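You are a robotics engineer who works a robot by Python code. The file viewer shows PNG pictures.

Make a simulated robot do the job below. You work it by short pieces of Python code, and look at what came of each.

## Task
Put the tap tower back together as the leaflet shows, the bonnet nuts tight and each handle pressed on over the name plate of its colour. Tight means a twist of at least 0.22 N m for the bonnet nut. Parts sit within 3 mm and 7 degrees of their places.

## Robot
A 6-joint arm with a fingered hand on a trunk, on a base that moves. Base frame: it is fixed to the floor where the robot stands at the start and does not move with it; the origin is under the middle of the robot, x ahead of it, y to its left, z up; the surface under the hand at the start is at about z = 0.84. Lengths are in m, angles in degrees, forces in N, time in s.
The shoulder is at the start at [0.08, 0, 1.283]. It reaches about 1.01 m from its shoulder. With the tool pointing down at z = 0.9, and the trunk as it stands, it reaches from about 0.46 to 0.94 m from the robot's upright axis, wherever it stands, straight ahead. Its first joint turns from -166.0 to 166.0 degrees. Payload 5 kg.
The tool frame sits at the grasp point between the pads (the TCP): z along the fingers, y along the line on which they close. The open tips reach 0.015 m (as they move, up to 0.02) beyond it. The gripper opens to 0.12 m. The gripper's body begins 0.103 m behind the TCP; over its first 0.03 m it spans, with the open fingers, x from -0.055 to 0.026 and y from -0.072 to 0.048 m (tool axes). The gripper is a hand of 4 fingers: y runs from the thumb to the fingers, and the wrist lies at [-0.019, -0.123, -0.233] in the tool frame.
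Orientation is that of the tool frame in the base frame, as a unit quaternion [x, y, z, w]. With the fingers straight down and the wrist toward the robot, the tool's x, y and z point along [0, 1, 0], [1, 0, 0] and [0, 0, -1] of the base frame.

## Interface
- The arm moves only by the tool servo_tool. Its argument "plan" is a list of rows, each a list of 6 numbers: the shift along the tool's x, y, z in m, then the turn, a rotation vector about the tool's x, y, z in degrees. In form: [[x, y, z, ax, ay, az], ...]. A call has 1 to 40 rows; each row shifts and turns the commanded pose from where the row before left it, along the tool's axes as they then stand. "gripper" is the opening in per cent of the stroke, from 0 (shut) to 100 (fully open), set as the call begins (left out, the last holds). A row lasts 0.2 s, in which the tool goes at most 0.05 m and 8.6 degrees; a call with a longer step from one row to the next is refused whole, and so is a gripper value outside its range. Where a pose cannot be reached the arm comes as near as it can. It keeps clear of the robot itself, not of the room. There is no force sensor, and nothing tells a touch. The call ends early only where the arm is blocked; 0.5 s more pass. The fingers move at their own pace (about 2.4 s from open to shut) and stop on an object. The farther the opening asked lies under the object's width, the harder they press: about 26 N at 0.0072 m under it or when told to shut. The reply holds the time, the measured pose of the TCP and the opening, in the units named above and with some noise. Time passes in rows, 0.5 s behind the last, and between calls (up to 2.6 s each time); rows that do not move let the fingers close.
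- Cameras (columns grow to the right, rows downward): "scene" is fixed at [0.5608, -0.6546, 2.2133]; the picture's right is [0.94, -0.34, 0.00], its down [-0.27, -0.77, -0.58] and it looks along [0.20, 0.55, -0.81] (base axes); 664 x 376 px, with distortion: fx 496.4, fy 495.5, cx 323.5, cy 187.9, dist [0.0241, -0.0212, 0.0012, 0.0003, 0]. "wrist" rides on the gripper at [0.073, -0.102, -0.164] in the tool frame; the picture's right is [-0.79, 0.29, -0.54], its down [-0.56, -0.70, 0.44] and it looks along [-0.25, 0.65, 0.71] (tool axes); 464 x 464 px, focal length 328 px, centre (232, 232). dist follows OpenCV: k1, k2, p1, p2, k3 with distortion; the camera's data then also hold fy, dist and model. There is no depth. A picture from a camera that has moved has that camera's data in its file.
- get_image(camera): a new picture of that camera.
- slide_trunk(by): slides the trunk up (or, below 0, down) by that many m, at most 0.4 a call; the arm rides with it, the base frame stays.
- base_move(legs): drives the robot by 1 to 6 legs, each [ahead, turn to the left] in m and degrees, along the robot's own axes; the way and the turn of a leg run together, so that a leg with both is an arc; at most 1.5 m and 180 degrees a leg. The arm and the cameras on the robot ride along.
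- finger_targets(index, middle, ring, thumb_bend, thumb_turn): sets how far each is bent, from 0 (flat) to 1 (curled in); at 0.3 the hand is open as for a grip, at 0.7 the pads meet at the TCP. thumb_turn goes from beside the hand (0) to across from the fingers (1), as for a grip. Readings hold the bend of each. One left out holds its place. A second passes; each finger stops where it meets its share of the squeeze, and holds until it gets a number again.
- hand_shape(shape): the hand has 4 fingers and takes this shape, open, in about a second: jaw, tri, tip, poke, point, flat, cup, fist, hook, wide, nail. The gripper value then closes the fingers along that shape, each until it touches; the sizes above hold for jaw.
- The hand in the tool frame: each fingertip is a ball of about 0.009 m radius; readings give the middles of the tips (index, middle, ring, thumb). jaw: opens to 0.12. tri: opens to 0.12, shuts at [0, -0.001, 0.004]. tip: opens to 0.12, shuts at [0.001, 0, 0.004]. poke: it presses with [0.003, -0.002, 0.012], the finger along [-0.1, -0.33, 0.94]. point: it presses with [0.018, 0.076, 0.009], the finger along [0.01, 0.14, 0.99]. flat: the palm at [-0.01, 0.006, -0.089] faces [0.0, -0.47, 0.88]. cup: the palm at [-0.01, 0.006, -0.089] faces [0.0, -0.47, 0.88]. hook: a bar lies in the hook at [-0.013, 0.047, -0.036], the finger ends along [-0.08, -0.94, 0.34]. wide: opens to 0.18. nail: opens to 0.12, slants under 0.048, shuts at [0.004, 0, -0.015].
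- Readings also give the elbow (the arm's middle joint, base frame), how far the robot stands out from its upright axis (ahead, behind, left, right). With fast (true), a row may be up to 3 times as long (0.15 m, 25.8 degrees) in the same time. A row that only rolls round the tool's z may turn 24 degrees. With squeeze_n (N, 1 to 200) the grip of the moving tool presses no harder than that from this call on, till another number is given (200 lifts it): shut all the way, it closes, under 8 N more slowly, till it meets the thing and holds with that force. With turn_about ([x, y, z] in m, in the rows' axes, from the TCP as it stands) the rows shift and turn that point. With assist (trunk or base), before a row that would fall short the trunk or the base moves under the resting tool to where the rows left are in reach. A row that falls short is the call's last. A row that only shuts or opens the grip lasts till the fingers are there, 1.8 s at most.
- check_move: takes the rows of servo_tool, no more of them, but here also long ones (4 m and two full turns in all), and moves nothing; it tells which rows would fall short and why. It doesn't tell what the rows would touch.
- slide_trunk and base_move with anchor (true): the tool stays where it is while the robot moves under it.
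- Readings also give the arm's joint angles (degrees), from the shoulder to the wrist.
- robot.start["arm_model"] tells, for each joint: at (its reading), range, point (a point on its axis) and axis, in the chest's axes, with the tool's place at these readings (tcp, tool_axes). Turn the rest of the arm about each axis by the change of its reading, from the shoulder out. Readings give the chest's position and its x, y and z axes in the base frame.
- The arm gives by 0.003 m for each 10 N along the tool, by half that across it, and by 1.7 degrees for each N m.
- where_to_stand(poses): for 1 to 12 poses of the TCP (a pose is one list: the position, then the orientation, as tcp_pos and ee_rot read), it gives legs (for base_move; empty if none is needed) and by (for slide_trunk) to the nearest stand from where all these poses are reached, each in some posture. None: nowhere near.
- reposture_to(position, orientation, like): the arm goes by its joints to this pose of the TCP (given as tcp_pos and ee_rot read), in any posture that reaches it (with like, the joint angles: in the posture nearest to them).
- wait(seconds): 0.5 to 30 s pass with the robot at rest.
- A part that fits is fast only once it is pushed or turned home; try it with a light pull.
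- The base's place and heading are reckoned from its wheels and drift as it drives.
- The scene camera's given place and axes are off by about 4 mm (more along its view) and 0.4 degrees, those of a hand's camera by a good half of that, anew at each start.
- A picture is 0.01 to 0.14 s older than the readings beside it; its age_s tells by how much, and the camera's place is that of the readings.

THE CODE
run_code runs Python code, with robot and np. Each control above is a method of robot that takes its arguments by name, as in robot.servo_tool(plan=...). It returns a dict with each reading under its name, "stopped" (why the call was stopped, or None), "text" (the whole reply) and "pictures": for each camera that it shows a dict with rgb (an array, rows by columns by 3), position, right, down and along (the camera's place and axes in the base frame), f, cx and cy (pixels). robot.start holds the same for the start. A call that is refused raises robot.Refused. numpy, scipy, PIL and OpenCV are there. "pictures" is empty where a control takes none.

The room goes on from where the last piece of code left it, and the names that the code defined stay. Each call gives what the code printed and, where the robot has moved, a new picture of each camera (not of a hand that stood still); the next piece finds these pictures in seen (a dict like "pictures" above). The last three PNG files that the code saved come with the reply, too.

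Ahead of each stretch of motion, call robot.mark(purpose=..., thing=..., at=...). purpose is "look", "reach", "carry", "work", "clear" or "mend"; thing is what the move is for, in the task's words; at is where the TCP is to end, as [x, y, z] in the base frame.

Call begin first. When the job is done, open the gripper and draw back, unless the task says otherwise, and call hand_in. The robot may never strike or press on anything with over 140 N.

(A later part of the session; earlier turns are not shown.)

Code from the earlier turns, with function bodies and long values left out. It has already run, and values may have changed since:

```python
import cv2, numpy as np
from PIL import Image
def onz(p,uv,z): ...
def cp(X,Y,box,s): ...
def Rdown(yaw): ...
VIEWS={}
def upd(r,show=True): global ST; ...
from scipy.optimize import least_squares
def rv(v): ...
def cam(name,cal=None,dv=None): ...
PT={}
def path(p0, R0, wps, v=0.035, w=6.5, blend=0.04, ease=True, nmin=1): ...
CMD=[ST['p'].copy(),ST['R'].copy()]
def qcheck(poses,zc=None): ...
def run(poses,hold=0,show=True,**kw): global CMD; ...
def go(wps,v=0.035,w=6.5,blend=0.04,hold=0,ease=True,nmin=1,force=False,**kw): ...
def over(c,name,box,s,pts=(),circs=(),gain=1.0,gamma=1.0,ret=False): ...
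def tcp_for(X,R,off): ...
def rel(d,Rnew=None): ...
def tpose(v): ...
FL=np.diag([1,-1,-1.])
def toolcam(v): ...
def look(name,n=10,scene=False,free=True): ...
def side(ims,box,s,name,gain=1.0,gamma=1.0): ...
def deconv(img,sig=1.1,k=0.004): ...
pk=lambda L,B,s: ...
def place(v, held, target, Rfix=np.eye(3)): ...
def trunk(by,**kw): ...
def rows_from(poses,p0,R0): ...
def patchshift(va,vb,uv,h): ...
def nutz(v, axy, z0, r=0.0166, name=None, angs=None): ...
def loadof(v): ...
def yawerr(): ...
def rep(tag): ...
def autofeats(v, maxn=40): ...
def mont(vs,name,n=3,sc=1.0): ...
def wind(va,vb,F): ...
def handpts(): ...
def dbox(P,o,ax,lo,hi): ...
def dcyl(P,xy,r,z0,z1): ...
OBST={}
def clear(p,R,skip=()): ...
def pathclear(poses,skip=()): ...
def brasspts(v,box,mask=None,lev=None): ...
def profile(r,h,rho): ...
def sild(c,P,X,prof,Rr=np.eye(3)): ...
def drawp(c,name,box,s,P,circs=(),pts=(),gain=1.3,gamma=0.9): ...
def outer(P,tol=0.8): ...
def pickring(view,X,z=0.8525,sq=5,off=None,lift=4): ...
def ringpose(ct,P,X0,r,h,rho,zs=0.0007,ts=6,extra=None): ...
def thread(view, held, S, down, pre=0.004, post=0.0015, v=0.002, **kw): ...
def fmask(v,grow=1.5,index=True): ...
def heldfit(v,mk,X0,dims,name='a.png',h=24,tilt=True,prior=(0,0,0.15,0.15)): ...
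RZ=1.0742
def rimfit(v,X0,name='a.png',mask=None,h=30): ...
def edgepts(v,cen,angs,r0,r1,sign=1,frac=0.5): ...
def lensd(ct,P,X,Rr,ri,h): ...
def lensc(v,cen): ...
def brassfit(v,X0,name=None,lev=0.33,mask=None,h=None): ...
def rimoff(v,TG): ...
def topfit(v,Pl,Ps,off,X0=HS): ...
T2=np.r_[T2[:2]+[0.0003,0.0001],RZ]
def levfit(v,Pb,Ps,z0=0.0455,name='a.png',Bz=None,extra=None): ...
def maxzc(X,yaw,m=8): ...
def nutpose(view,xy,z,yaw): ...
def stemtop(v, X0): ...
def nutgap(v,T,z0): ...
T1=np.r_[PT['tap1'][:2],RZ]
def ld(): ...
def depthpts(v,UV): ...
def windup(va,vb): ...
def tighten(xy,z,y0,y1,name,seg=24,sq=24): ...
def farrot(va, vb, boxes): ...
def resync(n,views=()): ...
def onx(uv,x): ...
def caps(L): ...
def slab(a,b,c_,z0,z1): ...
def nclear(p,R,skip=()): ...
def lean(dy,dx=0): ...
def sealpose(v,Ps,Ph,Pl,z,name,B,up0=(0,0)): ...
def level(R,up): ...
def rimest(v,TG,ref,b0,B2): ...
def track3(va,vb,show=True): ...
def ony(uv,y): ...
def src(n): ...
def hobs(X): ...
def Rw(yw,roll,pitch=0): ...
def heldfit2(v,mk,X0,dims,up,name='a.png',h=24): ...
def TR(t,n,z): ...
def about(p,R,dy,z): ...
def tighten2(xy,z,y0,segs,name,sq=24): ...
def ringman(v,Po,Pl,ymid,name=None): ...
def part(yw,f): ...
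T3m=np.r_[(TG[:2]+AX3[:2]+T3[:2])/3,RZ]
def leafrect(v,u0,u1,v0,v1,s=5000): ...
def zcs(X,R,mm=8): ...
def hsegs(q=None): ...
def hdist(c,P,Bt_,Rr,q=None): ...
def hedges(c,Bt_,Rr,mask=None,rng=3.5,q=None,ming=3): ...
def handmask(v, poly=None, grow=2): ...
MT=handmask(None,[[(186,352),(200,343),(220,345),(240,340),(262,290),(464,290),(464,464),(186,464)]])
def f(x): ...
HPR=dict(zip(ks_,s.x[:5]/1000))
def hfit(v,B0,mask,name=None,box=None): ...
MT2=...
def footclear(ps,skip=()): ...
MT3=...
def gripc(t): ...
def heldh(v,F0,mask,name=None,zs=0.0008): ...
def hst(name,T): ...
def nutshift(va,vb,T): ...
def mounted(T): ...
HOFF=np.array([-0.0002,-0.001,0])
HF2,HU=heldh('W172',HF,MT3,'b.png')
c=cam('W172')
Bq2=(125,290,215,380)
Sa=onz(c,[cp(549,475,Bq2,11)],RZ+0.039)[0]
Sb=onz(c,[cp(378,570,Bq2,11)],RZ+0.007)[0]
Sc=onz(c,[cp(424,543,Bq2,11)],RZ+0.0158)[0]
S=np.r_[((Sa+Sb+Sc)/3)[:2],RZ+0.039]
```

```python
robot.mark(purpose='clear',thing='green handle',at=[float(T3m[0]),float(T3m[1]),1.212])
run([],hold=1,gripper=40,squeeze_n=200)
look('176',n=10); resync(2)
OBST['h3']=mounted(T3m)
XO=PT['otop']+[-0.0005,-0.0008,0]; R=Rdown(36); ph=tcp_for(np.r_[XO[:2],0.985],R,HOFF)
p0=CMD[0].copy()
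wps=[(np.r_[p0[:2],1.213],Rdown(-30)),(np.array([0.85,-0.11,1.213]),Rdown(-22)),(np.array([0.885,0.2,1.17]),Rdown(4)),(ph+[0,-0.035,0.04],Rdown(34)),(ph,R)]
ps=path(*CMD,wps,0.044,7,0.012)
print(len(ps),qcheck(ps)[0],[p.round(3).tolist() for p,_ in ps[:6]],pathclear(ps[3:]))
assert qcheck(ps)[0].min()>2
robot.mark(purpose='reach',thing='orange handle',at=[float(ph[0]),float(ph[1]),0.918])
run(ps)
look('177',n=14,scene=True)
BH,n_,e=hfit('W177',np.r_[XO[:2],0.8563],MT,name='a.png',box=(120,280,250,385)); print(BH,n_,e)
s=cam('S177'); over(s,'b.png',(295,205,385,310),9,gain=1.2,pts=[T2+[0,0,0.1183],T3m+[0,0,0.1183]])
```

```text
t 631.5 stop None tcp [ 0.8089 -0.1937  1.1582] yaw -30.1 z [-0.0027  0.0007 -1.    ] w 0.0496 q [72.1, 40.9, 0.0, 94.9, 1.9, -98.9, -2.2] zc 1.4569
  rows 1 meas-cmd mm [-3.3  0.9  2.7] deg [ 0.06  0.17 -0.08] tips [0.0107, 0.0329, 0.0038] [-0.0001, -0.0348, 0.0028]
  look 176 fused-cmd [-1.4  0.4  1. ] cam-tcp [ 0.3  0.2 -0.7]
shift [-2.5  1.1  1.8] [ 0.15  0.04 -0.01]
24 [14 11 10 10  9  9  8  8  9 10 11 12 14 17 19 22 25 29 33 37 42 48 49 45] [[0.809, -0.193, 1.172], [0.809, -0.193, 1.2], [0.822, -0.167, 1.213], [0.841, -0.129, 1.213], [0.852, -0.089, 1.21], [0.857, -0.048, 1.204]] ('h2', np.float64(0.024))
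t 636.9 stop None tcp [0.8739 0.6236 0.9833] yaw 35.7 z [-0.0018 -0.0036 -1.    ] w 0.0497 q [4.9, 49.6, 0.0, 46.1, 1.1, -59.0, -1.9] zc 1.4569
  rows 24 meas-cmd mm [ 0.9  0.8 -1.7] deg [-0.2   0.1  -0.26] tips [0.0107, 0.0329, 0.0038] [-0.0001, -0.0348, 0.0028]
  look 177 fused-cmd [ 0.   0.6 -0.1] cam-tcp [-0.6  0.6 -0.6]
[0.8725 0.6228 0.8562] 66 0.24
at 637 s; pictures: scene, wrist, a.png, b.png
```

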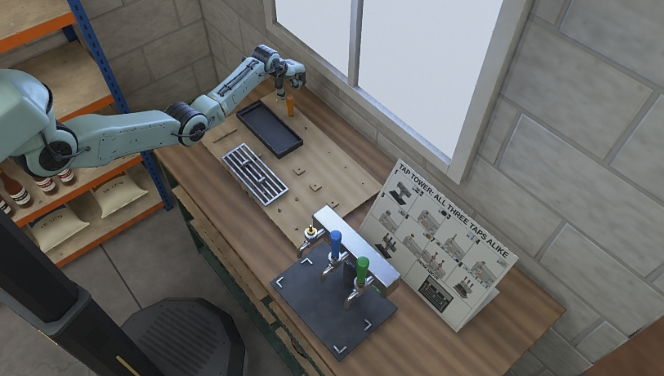

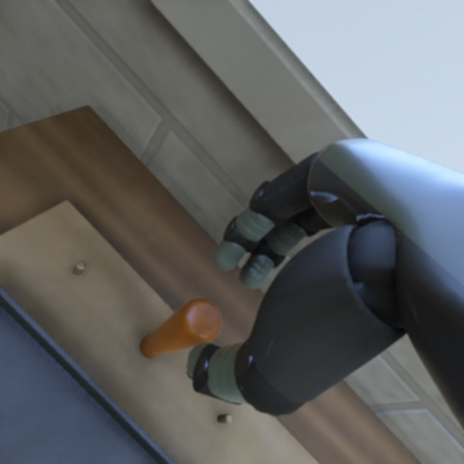

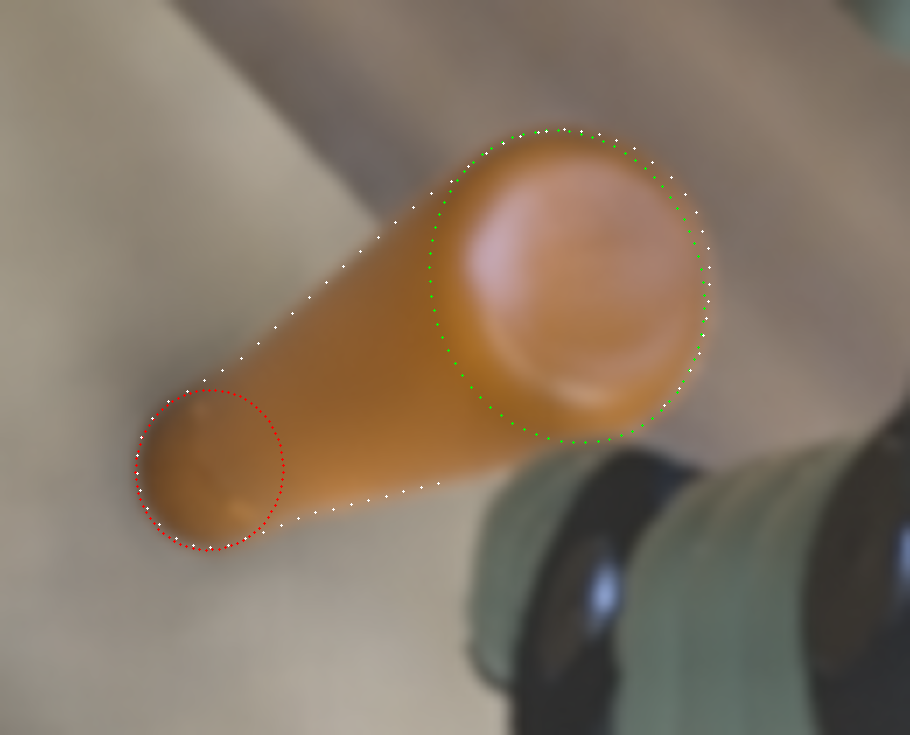

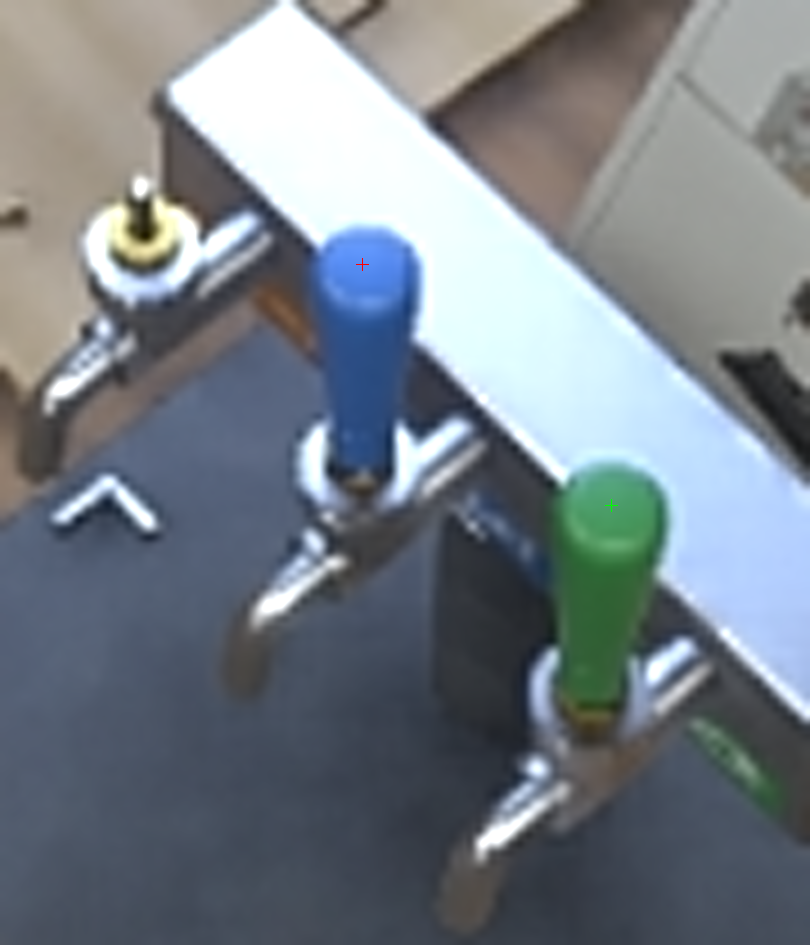

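```python
HOFF=np.array([0.0003,-0.001,0])
a=place('W177',HOFF,BH+[0,0,0.0612])
go([(a[0]+[0,0,0.045],a[1]),a],v=0.014,blend=0.006)
look('178',n=14)
BH2,n_,e=hfit('W178',BH,MT2); p,R=tpose('W178'); HF=R.T@(BH2-p); g_=R.T@(BH2+[0,0,0.058]-p); print(BH2,n_,e,'foot in tool',HF.round(4),'at grip',g_.round(4),ST['fingertips'])
assert abs(g_[0]-0.0003)<0.0013 and abs(g_[1])<0.003
run([],hold=1,gripper=0,squeeze_n=20); print(ST['fingertips'])
robot.mark(purpose='carry',thing='orange handle',at=[float(T1[0]),float(T1[1]),1.153])
go([rel([0,0,0.04])],v=0.008,ease=False)
trunk(0.096); print(ST['fingertips'])
look('179',n=12)
heldh('W179',HF,MT3,'a.png')
```

```text
t 638.7 stop None tcp [0.8739 0.6222 0.9176] yaw 35.7 z [-0.0036 -0.0026 -1.    ] w 0.0497 q [5.1, 52.4, 0.0, 29.3, 1.4, -45.0, -2.4] zc 1.4569
  rows 7 meas-cmd mm [ 0.4 -0.4  0.1] deg [-0.04  0.15 -0.2 ] tips [0.0107, 0.0329, 0.0038] [-0.0001, -0.0348, 0.0028]
  look 178 fused-cmd [ 0.2 -0.1 -0. ] cam-tcp [ 0.7  0.2 -0.6]
[0.8722 0.6238 0.8564] 81 0.6 foot in tool [ 0.0023 -0.0004  0.0609] at grip [ 0.0022 -0.0007  0.0029] [[0.0107, 0.0329, 0.0038], [-0.0111, 0.0328, 0.0041], [-0.0329, -0.0073, -0.0661], [-0.0001, -0.0348, 0.0028]]
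Traceback (most recent call last):
  File "code275", line 6, in <module>
    assert abs(g_[0]-0.0003)<0.0013 and abs(g_[1])<0.003
           ^^^^^^^^^^^^^^^^^^^^^^^^^^^^^^^^^^^^^^^^^^^^^
AssertionError
at 639 s; pictures: scene, wrist
```

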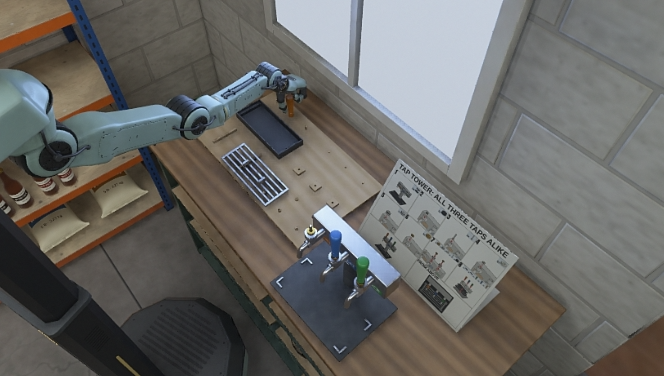

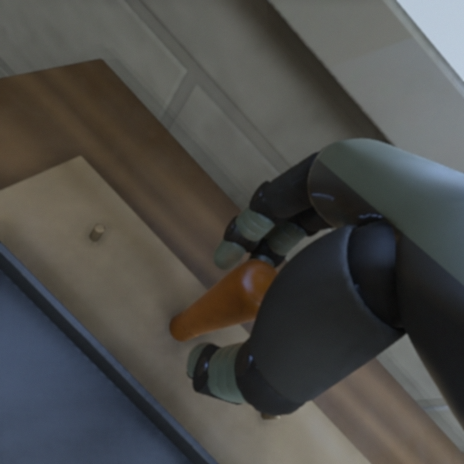

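```python
run([(CMD[0]+CMD[1][:,0]*0.0015,CMD[1])],hold=1,gripper=0,squeeze_n=20); print(ST['fingertips'])
HF=HF-[0.0015,0,0]
robot.mark(purpose='carry',thing='orange handle',at=[float(T1[0]),float(T1[1]),1.153])
go([rel([0,0,0.04])],v=0.008,ease=False)
trunk(0.096); print(ST['fingertips'])
look('179',n=12)
HF,HU=heldh('W179',HF,MT3,'a.png')
```

```text
t 639.6 stop None tcp [0.8733 0.624  0.9191] yaw 35.7 z [-0.0036 -0.0026 -1.    ] w 0.0379 q [4.9, 52.4, 0.0, 29.3, 1.3, -45.0, -2.2] zc 1.4569
  rows 2 meas-cmd mm [0.3 0.4 1.8] deg [-0.03  0.12 -0.17] tips [0.0111, 0.0261, 0.0039] [0.0001, -0.0292, 0.003]
[[0.0111, 0.0261, 0.0039], [-0.0108, 0.0255, 0.0035], [-0.0329, -0.0073, -0.0661], [0.0001, -0.0292, 0.003]]
t 641.3 stop None tcp [0.8731 0.6231 0.9579] yaw 35.7 z [-0.0036 -0.0026 -1.    ] w 0.0197 q [4.9, 49.8, 0.0, 41.2, 1.1, -54.3, -2.0] zc 1.4569
  rows 6 meas-cmd mm [ 0.1 -0.5  0.6] deg [-0.03  0.12 -0.17] tips [0.0125, 0.0189, 0.0041] [0.0007, -0.0193, 0.0022]
t 643.1 stop None tcp [0.8721 0.6226 1.0518] yaw 35.7 z [-0.0036 -0.0026 -1.    ] w 0.0189 q [4.9, 49.8, 0.0, 41.2, 1.1, -54.3, -1.9] zc 1.5523
  meas-cmd [-0.9 -1.  -0.9]
[[0.0125, 0.0189, 0.0041], [-0.0123, 0.0136, 0.0037], [-0.0327, -0.0047, -0.0773], [-0.0008, -0.019, 0.0032]]
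  look 179 fused-cmd [-0.3  0.1 -0.2] cam-tcp [0.2 2.5 0.6]
W179 foot [ 0.0046 -0.0063  0.0608] up [-0.026  0.061 -0.998] grip [0.0034 0.0008 0.0037] 0.0203 49 [ 0.1 -0.3 -3. ] [0.3 0.3 0.8 0.5 0.4]
at 643 s; pictures: scene, wrist, a.png
```

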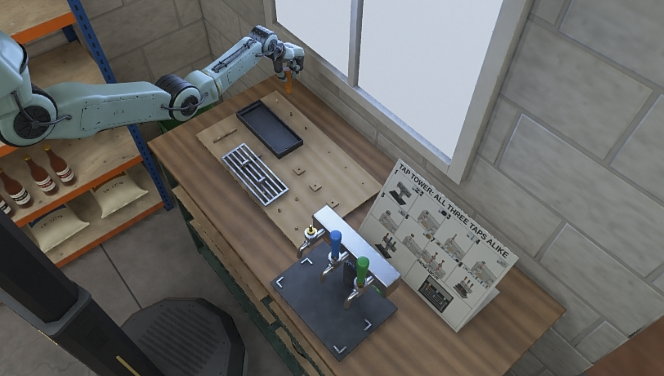

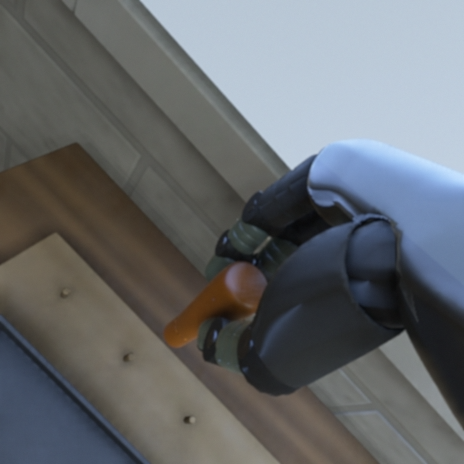

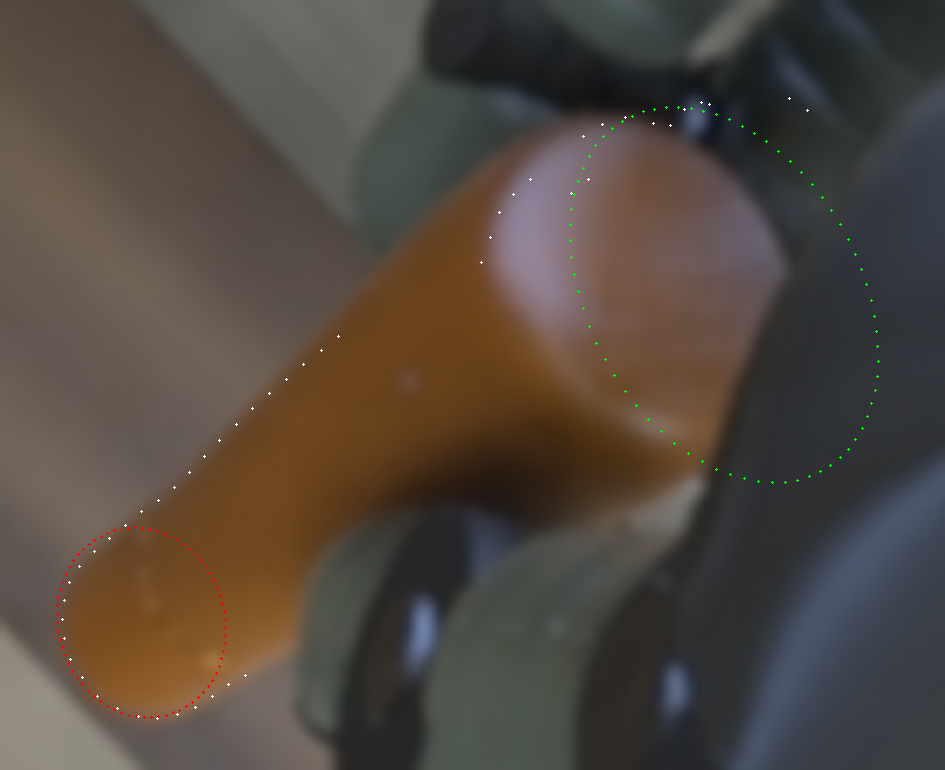

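```python
HF,HU=heldh('W179',[0.002,0.000,0.073],MT3,None,zs=0.004)
HF,HU=heldh('W179',HF,MT3,'a.png',zs=0.004)
```

```text
W179 foot [ 0.0012 -0.0027  0.0709] up [ 0.036  0.039 -0.999] grip [0.0034 0.0008 0.0037] 0.0203 57 [ 0.5  0.2 -0.7] [0.4 0.5 1.5 0.5 0.3]
W179 foot [ 0.0013 -0.0027  0.0707] up [ 0.021  0.037 -0.999] grip [0.0034 0.0008 0.0037] 0.0203 57 [ 0.  -0.6 -0.8] [0.4 0.5 1.4 0.5 0.2]
at 643 s; pictures: a.png
```

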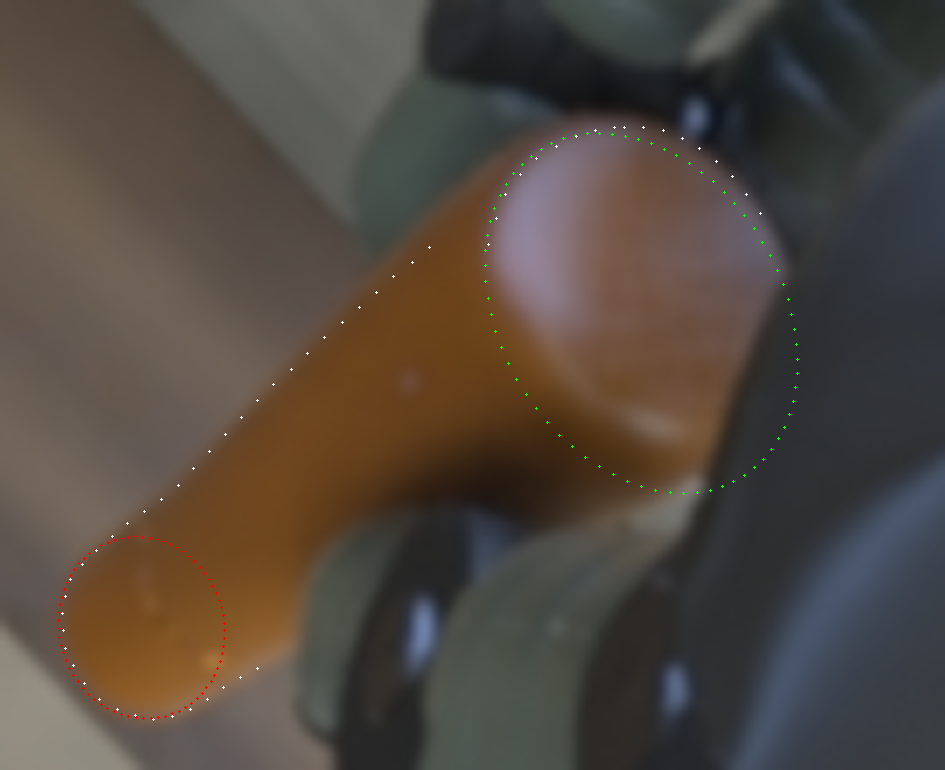

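```python
def heldman(v,P,F0,name=None,zs=0.004,box=(155,245,290,355)):
    ct=toolcam(v); g,rr=gripc(VIEWS[v]['st']['fingertips']); F0=np.array(F0,float); P=np.array(pk(P,box,7))
    pose=lambda x:(FL@F0+x[:3]/1000,rv(np.radians([x[3],x[4],0])))
    def f(x):
        B,Rr=pose(x); q=FL@(B+Rr[:,2]*((FL@B)[2]-g[2]))
        return np.r_[hdist(ct,P,B,Rr)/0.4,x[2]/1000/zs,(q[:2]-g[:2])/0.0012]
    s=least_squares(f,np.zeros(5),loss='soft_l1'); B,Rr=pose(s.x); print(v,'foot',(FL@B).round(4),'up',(FL@Rr[:,2]).round(3),'grip',g.round(4),s.fun.round(1),np.sqrt(np.diag(np.linalg.inv(s.jac.T@s.jac))).round(1))
    if name: drawp(ct,name,box,7,P,circs=[(B,HPR['r0'],Rr),(B+Rr[:,2]*0.094,HPR['r1'],Rr)],gain=1.1)
    return FL@B,FL@Rr[:,2]
HF,HU=heldman('W179',[(62,620),(75,570),(125,525),(200,455),(280,372),(360,288),(430,213),(500,150),(560,120),(610,110),(660,122),(720,160),(765,220),(788,268),(700,475),(640,505),(290,648),(240,678),(190,712),(140,718),(90,695),(66,660)],HF,'a.png')
```

```text
W179 foot [ 0.0017 -0.0036  0.069 ] up [ 0.047  0.036 -0.998] grip [0.0034 0.0008 0.0037] [-0.7  0.2  0.4  0.3  0.3  0.6  1.3 -1.1 -1.5 -0.2  0.1  0.6 -0.3  0.3  0.2  0.4 -1.  -0.1  1.5 -0.1  0.3  0.4  0.4  1.2 -1.7] [0.3 0.3 0.7 0.3 0.2]
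at 643 s; pictures: a.png
```

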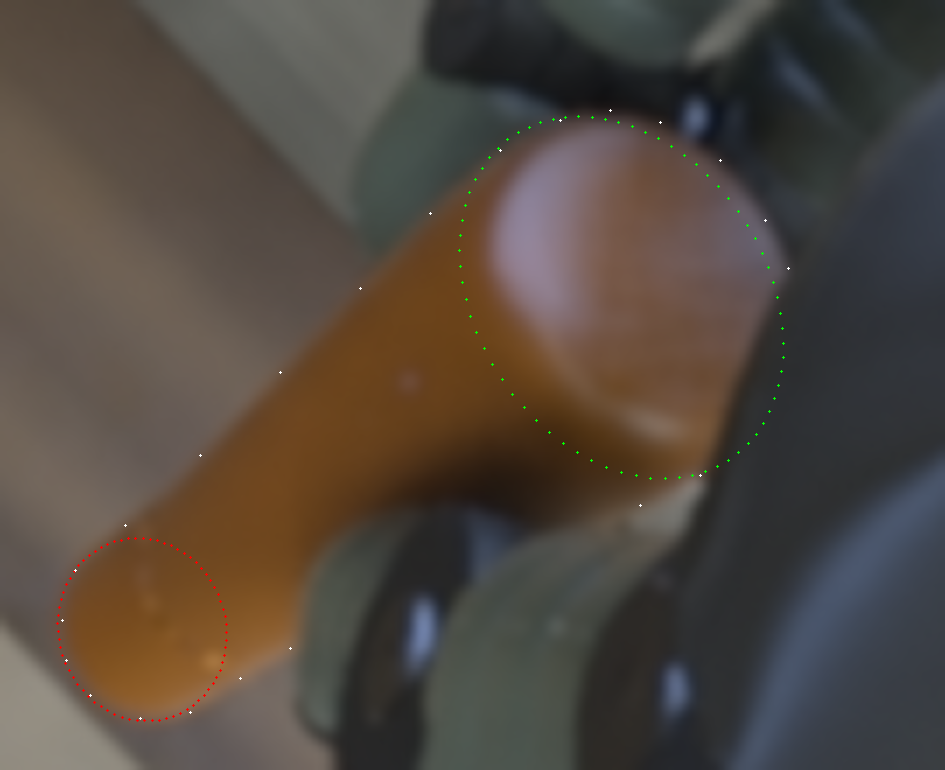

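```python
OBST.pop('ho',None); HF=np.array([0.0012,-0.0029,0.0703]); HU=np.array([0.043,0.04,-0.998]); HU/=np.linalg.norm(HU)
R=level(Rdown(-19),HU); tgt=tcp_for(T1+[0,0,0.039+0.022],R,HF)
wps=[(np.array([0.865,0.54,1.10]),Rdown(31)),(np.array([0.82,0.20,1.195]),level(Rdown(3),HU)),(tgt+[0.018,0.04,0.002],level(Rdown(-15),HU)),(tgt,R)]
ps=path(*CMD,wps,0.038,6.5,0.06)
print(len(ps),qcheck(ps)[0],footclear(ps[1:]),footclear(ps[1:],('stem1',)),pathclear(ps))
assert qcheck(ps)[0].min()>3 and pathclear(ps)[1]>0.012
run(ps); print(ST['fingertips'])
look('180',n=16,scene=True)
c=cam('W180'); p,R=tpose('W180')
over(dict(c,rgb=deconv(c['rgb'].astype(np.float32))),'a.png',Bq2,11,gain=1.1,gamma=0.9,circs=[(p+R@HF,0.0095),(T1+[0,0,0.039],0.004),(T1+[0,0,0.0158],0.0107),(T1+[0,0,0.007],0.0166)])
over(c,'b.png',(155,245,290,355),7,gain=1.1,gamma=0.9)
```

```text
21 [45 53 47 42 38 35 32 29 27 24 22 20 18 16 15 14 13 12 11 11 11] (0.012, 'stem1') (0.044, 'tap1') ('h2', np.float64(0.012))
Traceback (most recent call last):
  File "code279", line 6, in <module>
    assert qcheck(ps)[0].min()>3 and pathclear(ps)[1]>0.012
           ^^^^^^^^^^^^^^^^^^^^^^^^^^^^^^^^^^^^^^^^^^^^^^^^
AssertionError
at 643 s; pictures: none, as the robot has not moved
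```

```python
R=level(Rdown(-19),HU)
print([nclear(tgt-[0,0,h],R,skip=('stem1','tap1')) for h in (0,0.02,0.045)],[clear(tgt-[0,0,h],R,skip=('stem1','tap1')) for h in (0,0.02,0.045)])
assert min(nclear(tgt-[0,0,h],R,skip=('stem1','tap1'))[1] for h in (0,0.02,0.045))>15
run(ps); print(ST['fingertips'])
look('180',n=16,scene=True)
c=cam('W180'); p,R=tpose('W180')
over(dict(c,rgb=deconv(c['rgb'].astype(np.float32))),'a.png',Bq2,11,gain=1.1,gamma=0.9,circs=[(p+R@HF,0.0095),(T1+[0,0,0.039],0.004),(T1+[0,0,0.0158],0.0107),(T1+[0,0,0.007],0.0166)])
over(c,'b.png',(155,245,290,355),7,gain=1.1,gamma=0.9)
```

```text
[('h2', np.float64(49.0)), ('h2', np.float64(32.0)), ('h2', np.float64(17.0))] [('h2', np.float64(0.012)), ('h2', np.float64(0.008)), ('h2', np.float64(0.01))]
t 647.7 stop None tcp [ 0.738  -0.0231  1.2077] yaw -18.9 z [ 0.0502  0.026  -0.9984] w 0.0184 q [62.5, 20.5, 0.0, 122.7, 4.9, -104.0, -0.9] zc 1.5523
  rows 21 meas-cmd mm [ 0.3 -1.   2.3] deg [-0.1   0.09  0.1 ] tips [0.0103, 0.0192, 0.0049] [-0.0008, -0.019, 0.0032]
[[0.0103, 0.0192, 0.0049], [-0.0123, 0.0136, 0.0037], [-0.0327, -0.0047, -0.0773], [-0.0008, -0.019, 0.0032]]
  look 180 fused-cmd [ 0.1 -0.6  0.4] cam-tcp [ 0.3 -0.7 -2.3]
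at 648 s; pictures: scene, wrist, a.png, b.png
```

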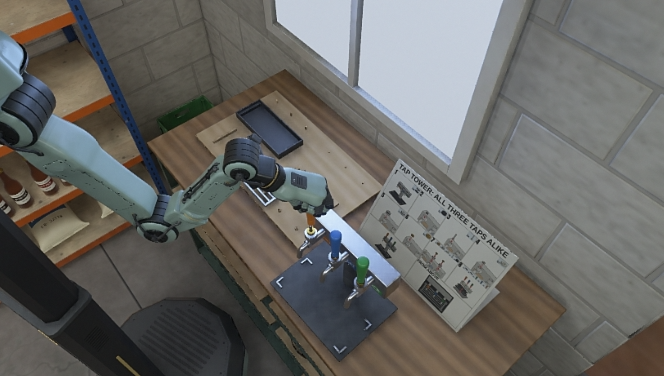

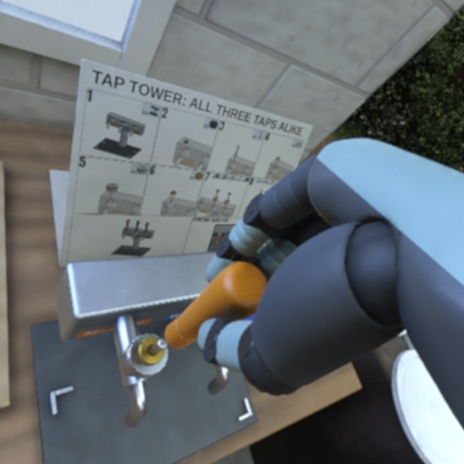

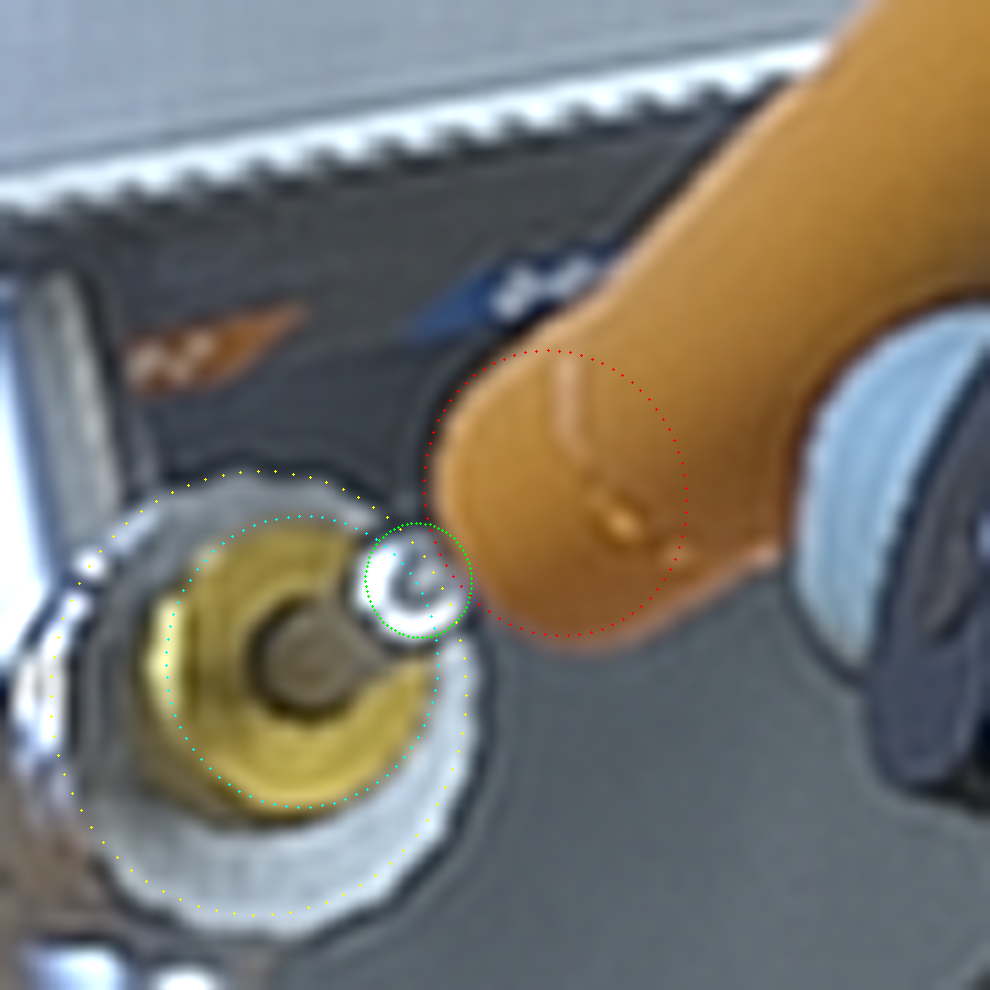

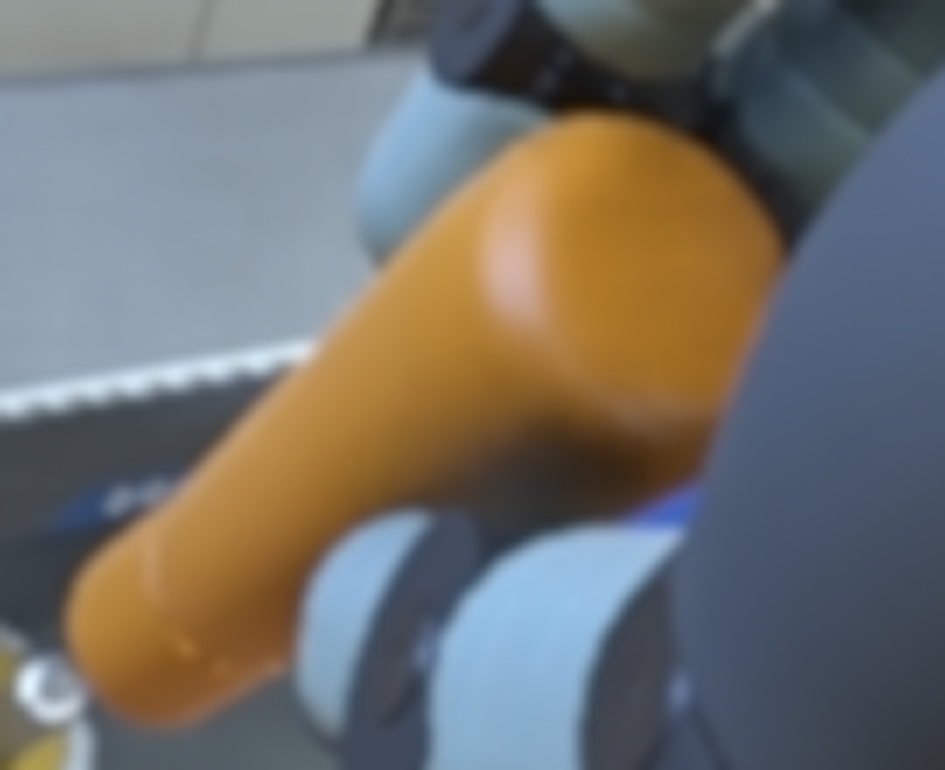

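```python
HF2,HU2=heldh('W180',HF+[-0.001,-0.001,0],MT3,'a.png',zs=0.002)
print(heldman('W180',[(66,620),(80,570),(130,530),(200,457),(280,378),(360,292),(430,213),(500,152),(560,120),(605,111),(660,124),(720,163),(765,220),(783,262),(690,482),(640,510),(290,665),(240,695),(200,720),(155,730),(105,705),(75,665)],HF2))
s=cam('S180'); p,R=tpose('W180'); s=dict(s,rgb=deconv(s['rgb'].astype(np.float32),sig=0.7,k=0.02))
over(s,'b.png',(296,205,330,245),22,circs=[(p+R@HF2,0.0095),(T1+[0,0,0.0158],0.0107),(T1+[0,0,0.039],0.004),(T1+[0,0,0.007],0.0166)],gain=1.2)
print(R@HU2)
```

```text
W180 foot [ 0.0011 -0.0036  0.0689] up [ 0.022  0.031 -0.999] grip [0.0029 0.0006 0.0039] 0.02 52 [ 0.7 -0.3 -1.8] [0.5 0.6 1.7 0.6 0.3]
W180 foot [ 0.0007 -0.0042  0.0687] up [ 0.058  0.038 -0.998] grip [0.0029 0.0006 0.0039] [ 0.4  2.5  1.3  2.  -0.5  0.2  1.9 -1.  -0.4  0.4  0.3  0.3 -0.1 -0.8 -0.4  0.8  1.1  1.3  1.7  0.8 -1.4 -0.8  0.1  1.3 -1.9] [0.3 0.4 0.8 0.3 0.2]
(array([ 0.0007, -0.0042,  0.0687]), array([ 0.0585,  0.038 , -0.9976]))
[-0.0147 -0.015   0.9998]
at 648 s; pictures: a.png, b.png
```

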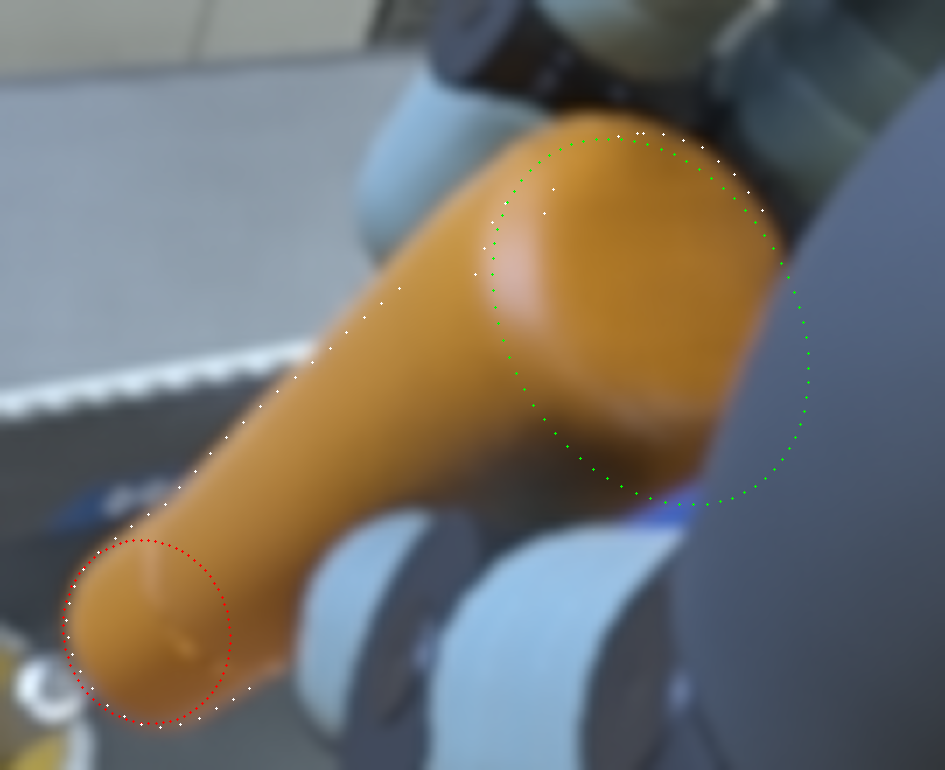

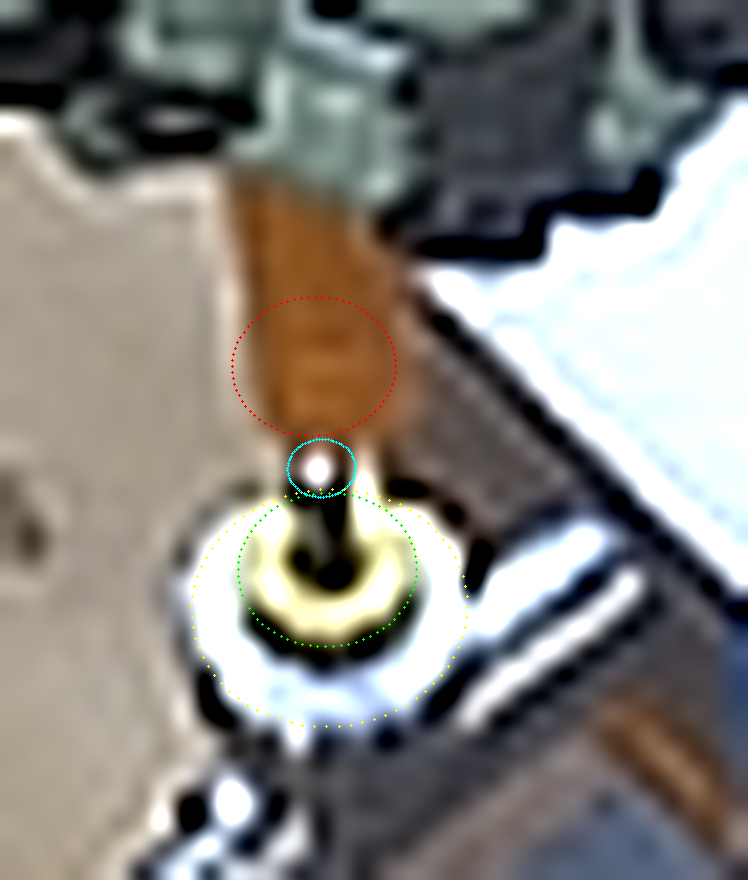

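```python
HF2=np.array([-0.0001,-0.0027,0.0718]); c=cam('W180')
Sa=onz(c,[cp(413,586,Bq2,11)],RZ+0.039)[0]; print(Sa-T1)
thread('W180',HF2,Sa,0.009,pre=0.005,post=0.002); print(ST['fingertips'])
look('181',n=12,free=False); c=cam('W181'); p,R=tpose('W181'); print('foot',p+R@HF2)
over(dict(c,rgb=deconv(c['rgb'].astype(np.float32))),'a.png',Bq2,11,gain=1.1,gamma=0.9,circs=[(p+R@HF2,0.0095),(T1+[0,0,0.0158],0.0107),(T1+[0,0,0.007],0.0166)])
```

```text
[-0.0005  0.0004  0.039 ]
t 650.5 stop None tcp [ 0.7364 -0.0193  1.175 ] yaw -18.9 z [ 0.0497  0.0233 -0.9985] w 0.0184 q [62.1, 17.1, 0.0, 121.3, 4.5, -99.2, -1.2] zc 1.5523
  rows 12 meas-cmd mm [-0.8  0.5 -0.6] deg [-0.25  0.08  0.09] tips [0.012, 0.0178, 0.004] [-0.001, -0.0187, 0.0027]
[[0.012, 0.0178, 0.004], [-0.0123, 0.0136, 0.0037], [-0.0327, -0.0047, -0.0773], [-0.001, -0.0187, 0.0027]]
  look 181 fused-cmd [-0.2  0.3 -0.9] cam-tcp [ 1.3 -0.4 -0.6]
foot [ 0.7381 -0.017   1.1029]
at 651 s; pictures: scene, wrist, a.png
```

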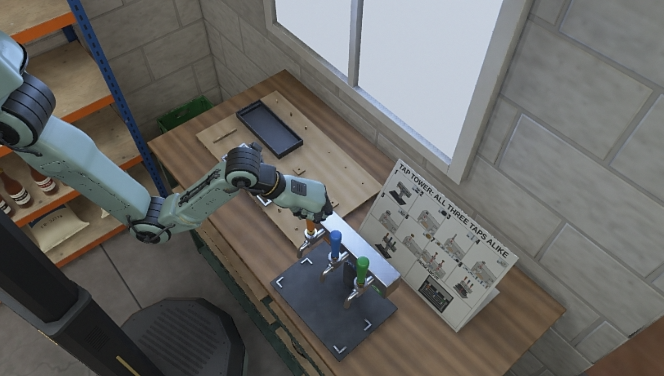

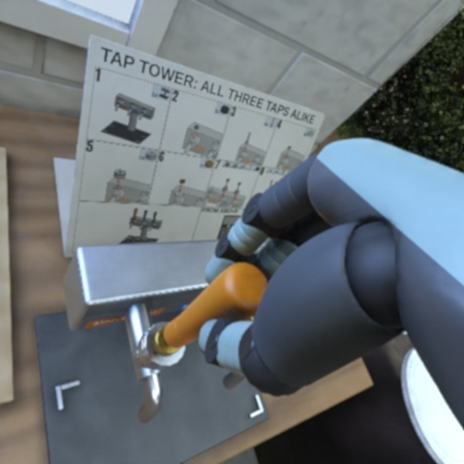

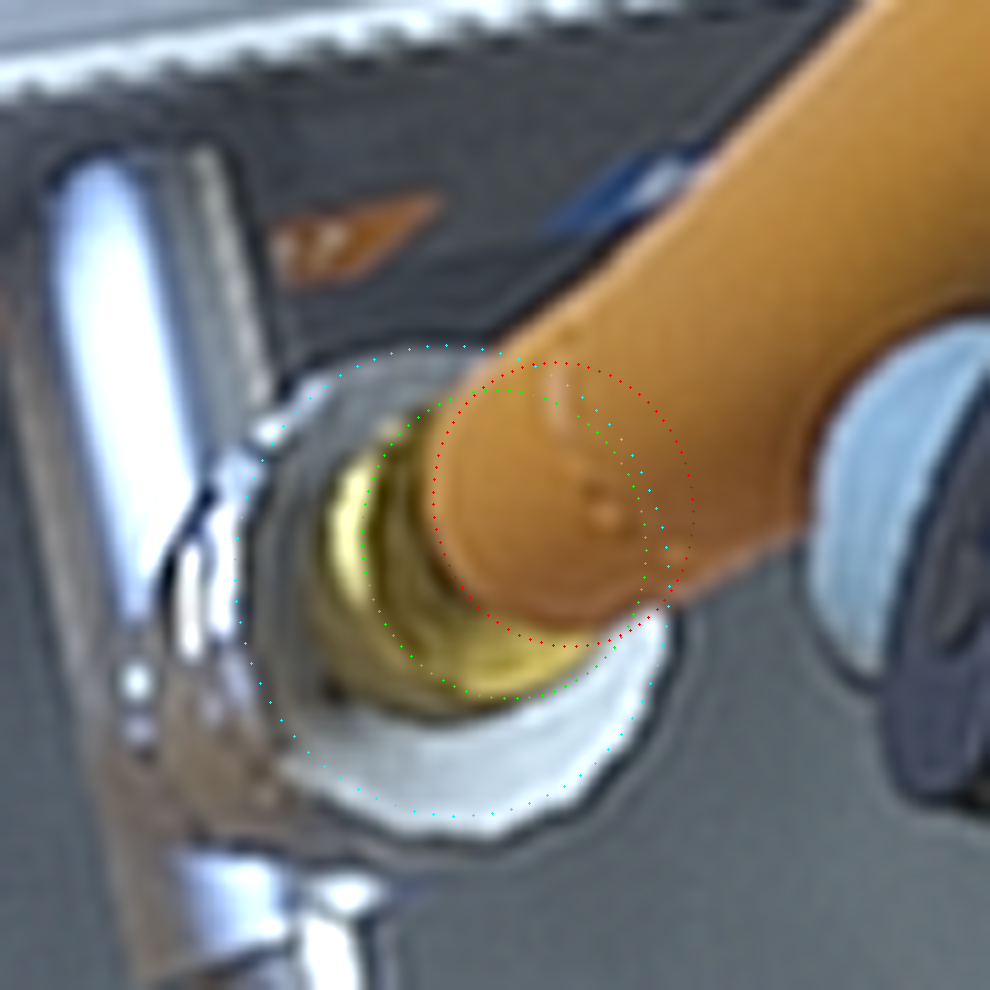

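```python
robot.mark(purpose='work',thing='orange handle',at=[float(T1[0]),float(T1[1]),1.164])
go([rel([0.0003,-0.0005,-0.0198])],v=0.003,ease=False,squeeze_n=30,hold=1)
look('182',n=12,free=False); c=cam('W182'); p,R=tpose('W182'); print('foot',p+R@HF2,ST['fingertips'])
a0=over(dict(rgb=deconv(VIEWS['W165']['rgb'].astype(np.float32))),None,(145,300,205,360),13,gain=1.1,gamma=0.9,ret=True)
a1=over(dict(rgb=deconv(VIEWS['W182']['rgb'].astype(np.float32))),None,(139,307,199,367),13,gain=1.1,gamma=0.9,ret=True)
Image.fromarray(np.hstack([a0,a1])).save('a.png')
```

```text
t 652.2 stop None tcp [ 0.7375 -0.0217  1.1635] yaw -19.0 z [ 0.0609  0.0214 -0.9979] w 0.0173 q [62.2, 15.7, 0.0, 120.3, 4.6, -96.3, -1.4] zc 1.5528
  rows 8 meas-cmd mm [-0.  -1.4  7.7] deg [-0.36 -0.56  0.08] tips [0.0107, 0.0176, 0.0039] [-0.0007, -0.0188, 0.0025]
  look 182 fused-cmd [-0.1 -1.   8. ] cam-tcp [-0.2  0.8  0.6]
foot [ 0.7392 -0.019   1.092 ] [[0.0107, 0.0176, 0.0039], [-0.0112, 0.0128, 0.0041], [-0.0327, -0.0047, -0.0773], [-0.0007, -0.0188, 0.0025]]
at 652 s; pictures: scene, wrist, a.png
```

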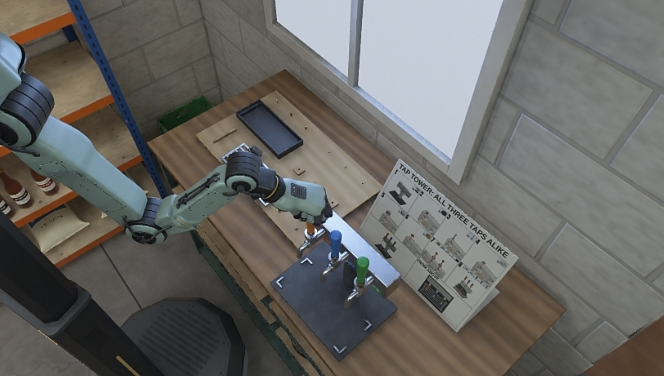

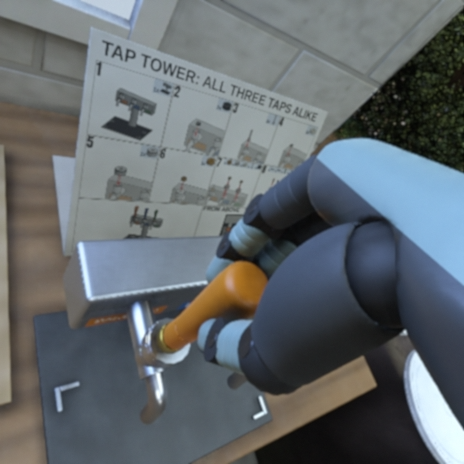

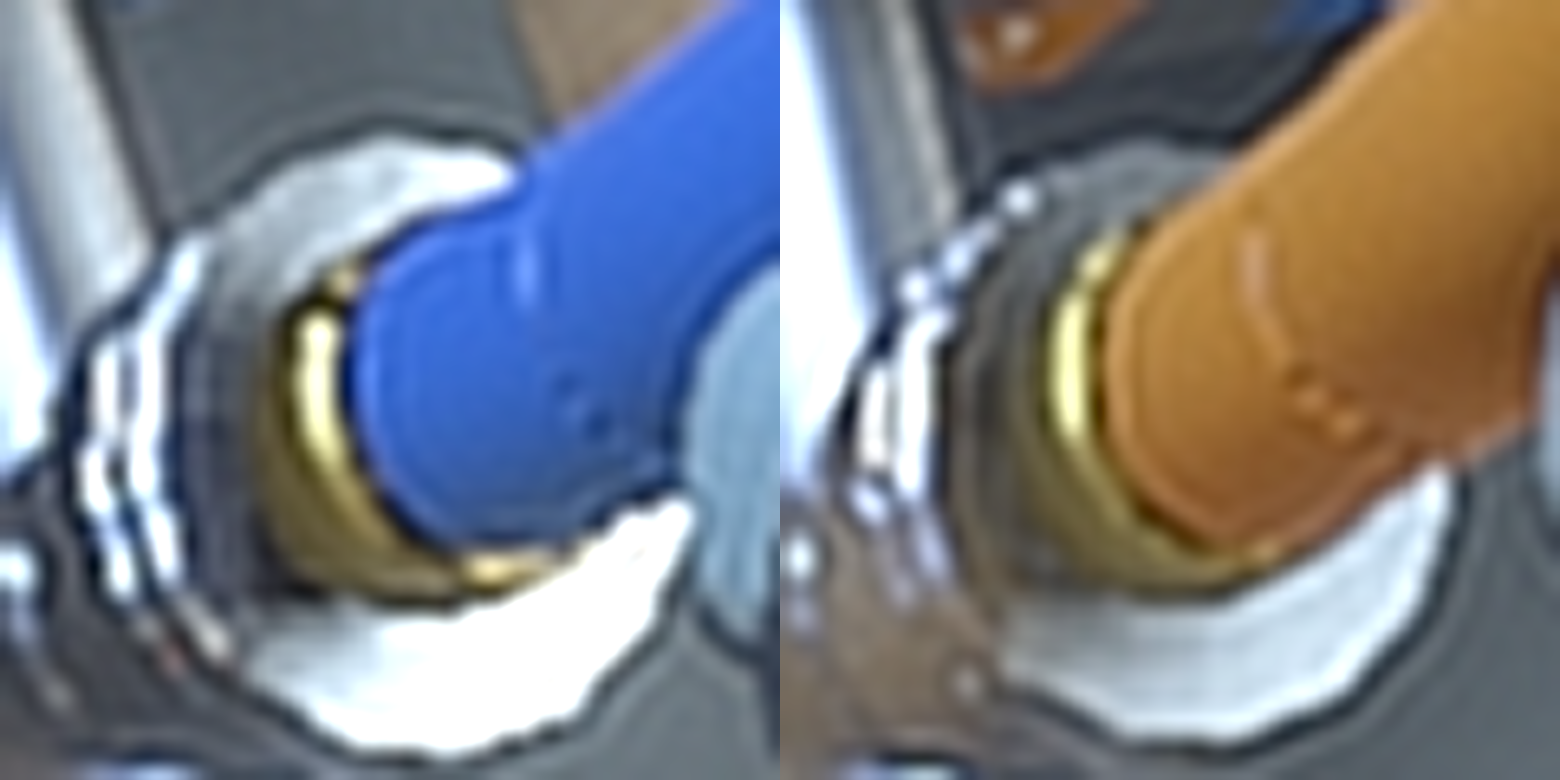

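```python
go([rel([-0.0004,0,0.0112])],v=0.003,ease=False,hold=1)
look('183',n=12,free=False); nutshift('W182','W183',T1)
side([deconv(VIEWS[k]['rgb'].astype(np.float32)) for k in ['W182','W183']],(139,307,199,367),13,'a.png',gain=1.1,gamma=0.9)
```

```text
t 653.3 stop None tcp [ 0.7371 -0.0206  1.1649] yaw -19.1 z [ 0.0486  0.0248 -0.9985] w 0.0165 q [62.2, 16.1, 0.0, 120.7, 4.6, -97.6, -1.4] zc 1.5512
  rows 5 meas-cmd mm [-0.  -0.3 -2.1] deg [-0.15  0.15 -0.07] tips [0.0107, 0.0176, 0.0039] [-0.0007, -0.0188, 0.0025]
  look 183 fused-cmd [-0.1 -0.4 -2.5] cam-tcp [-0.2 -0.2 -0.8]
nut moved px [ 0.01 -1.13] = hand up -1.1 mm 0.986
at 653 s; pictures: scene, wrist, a.png
```

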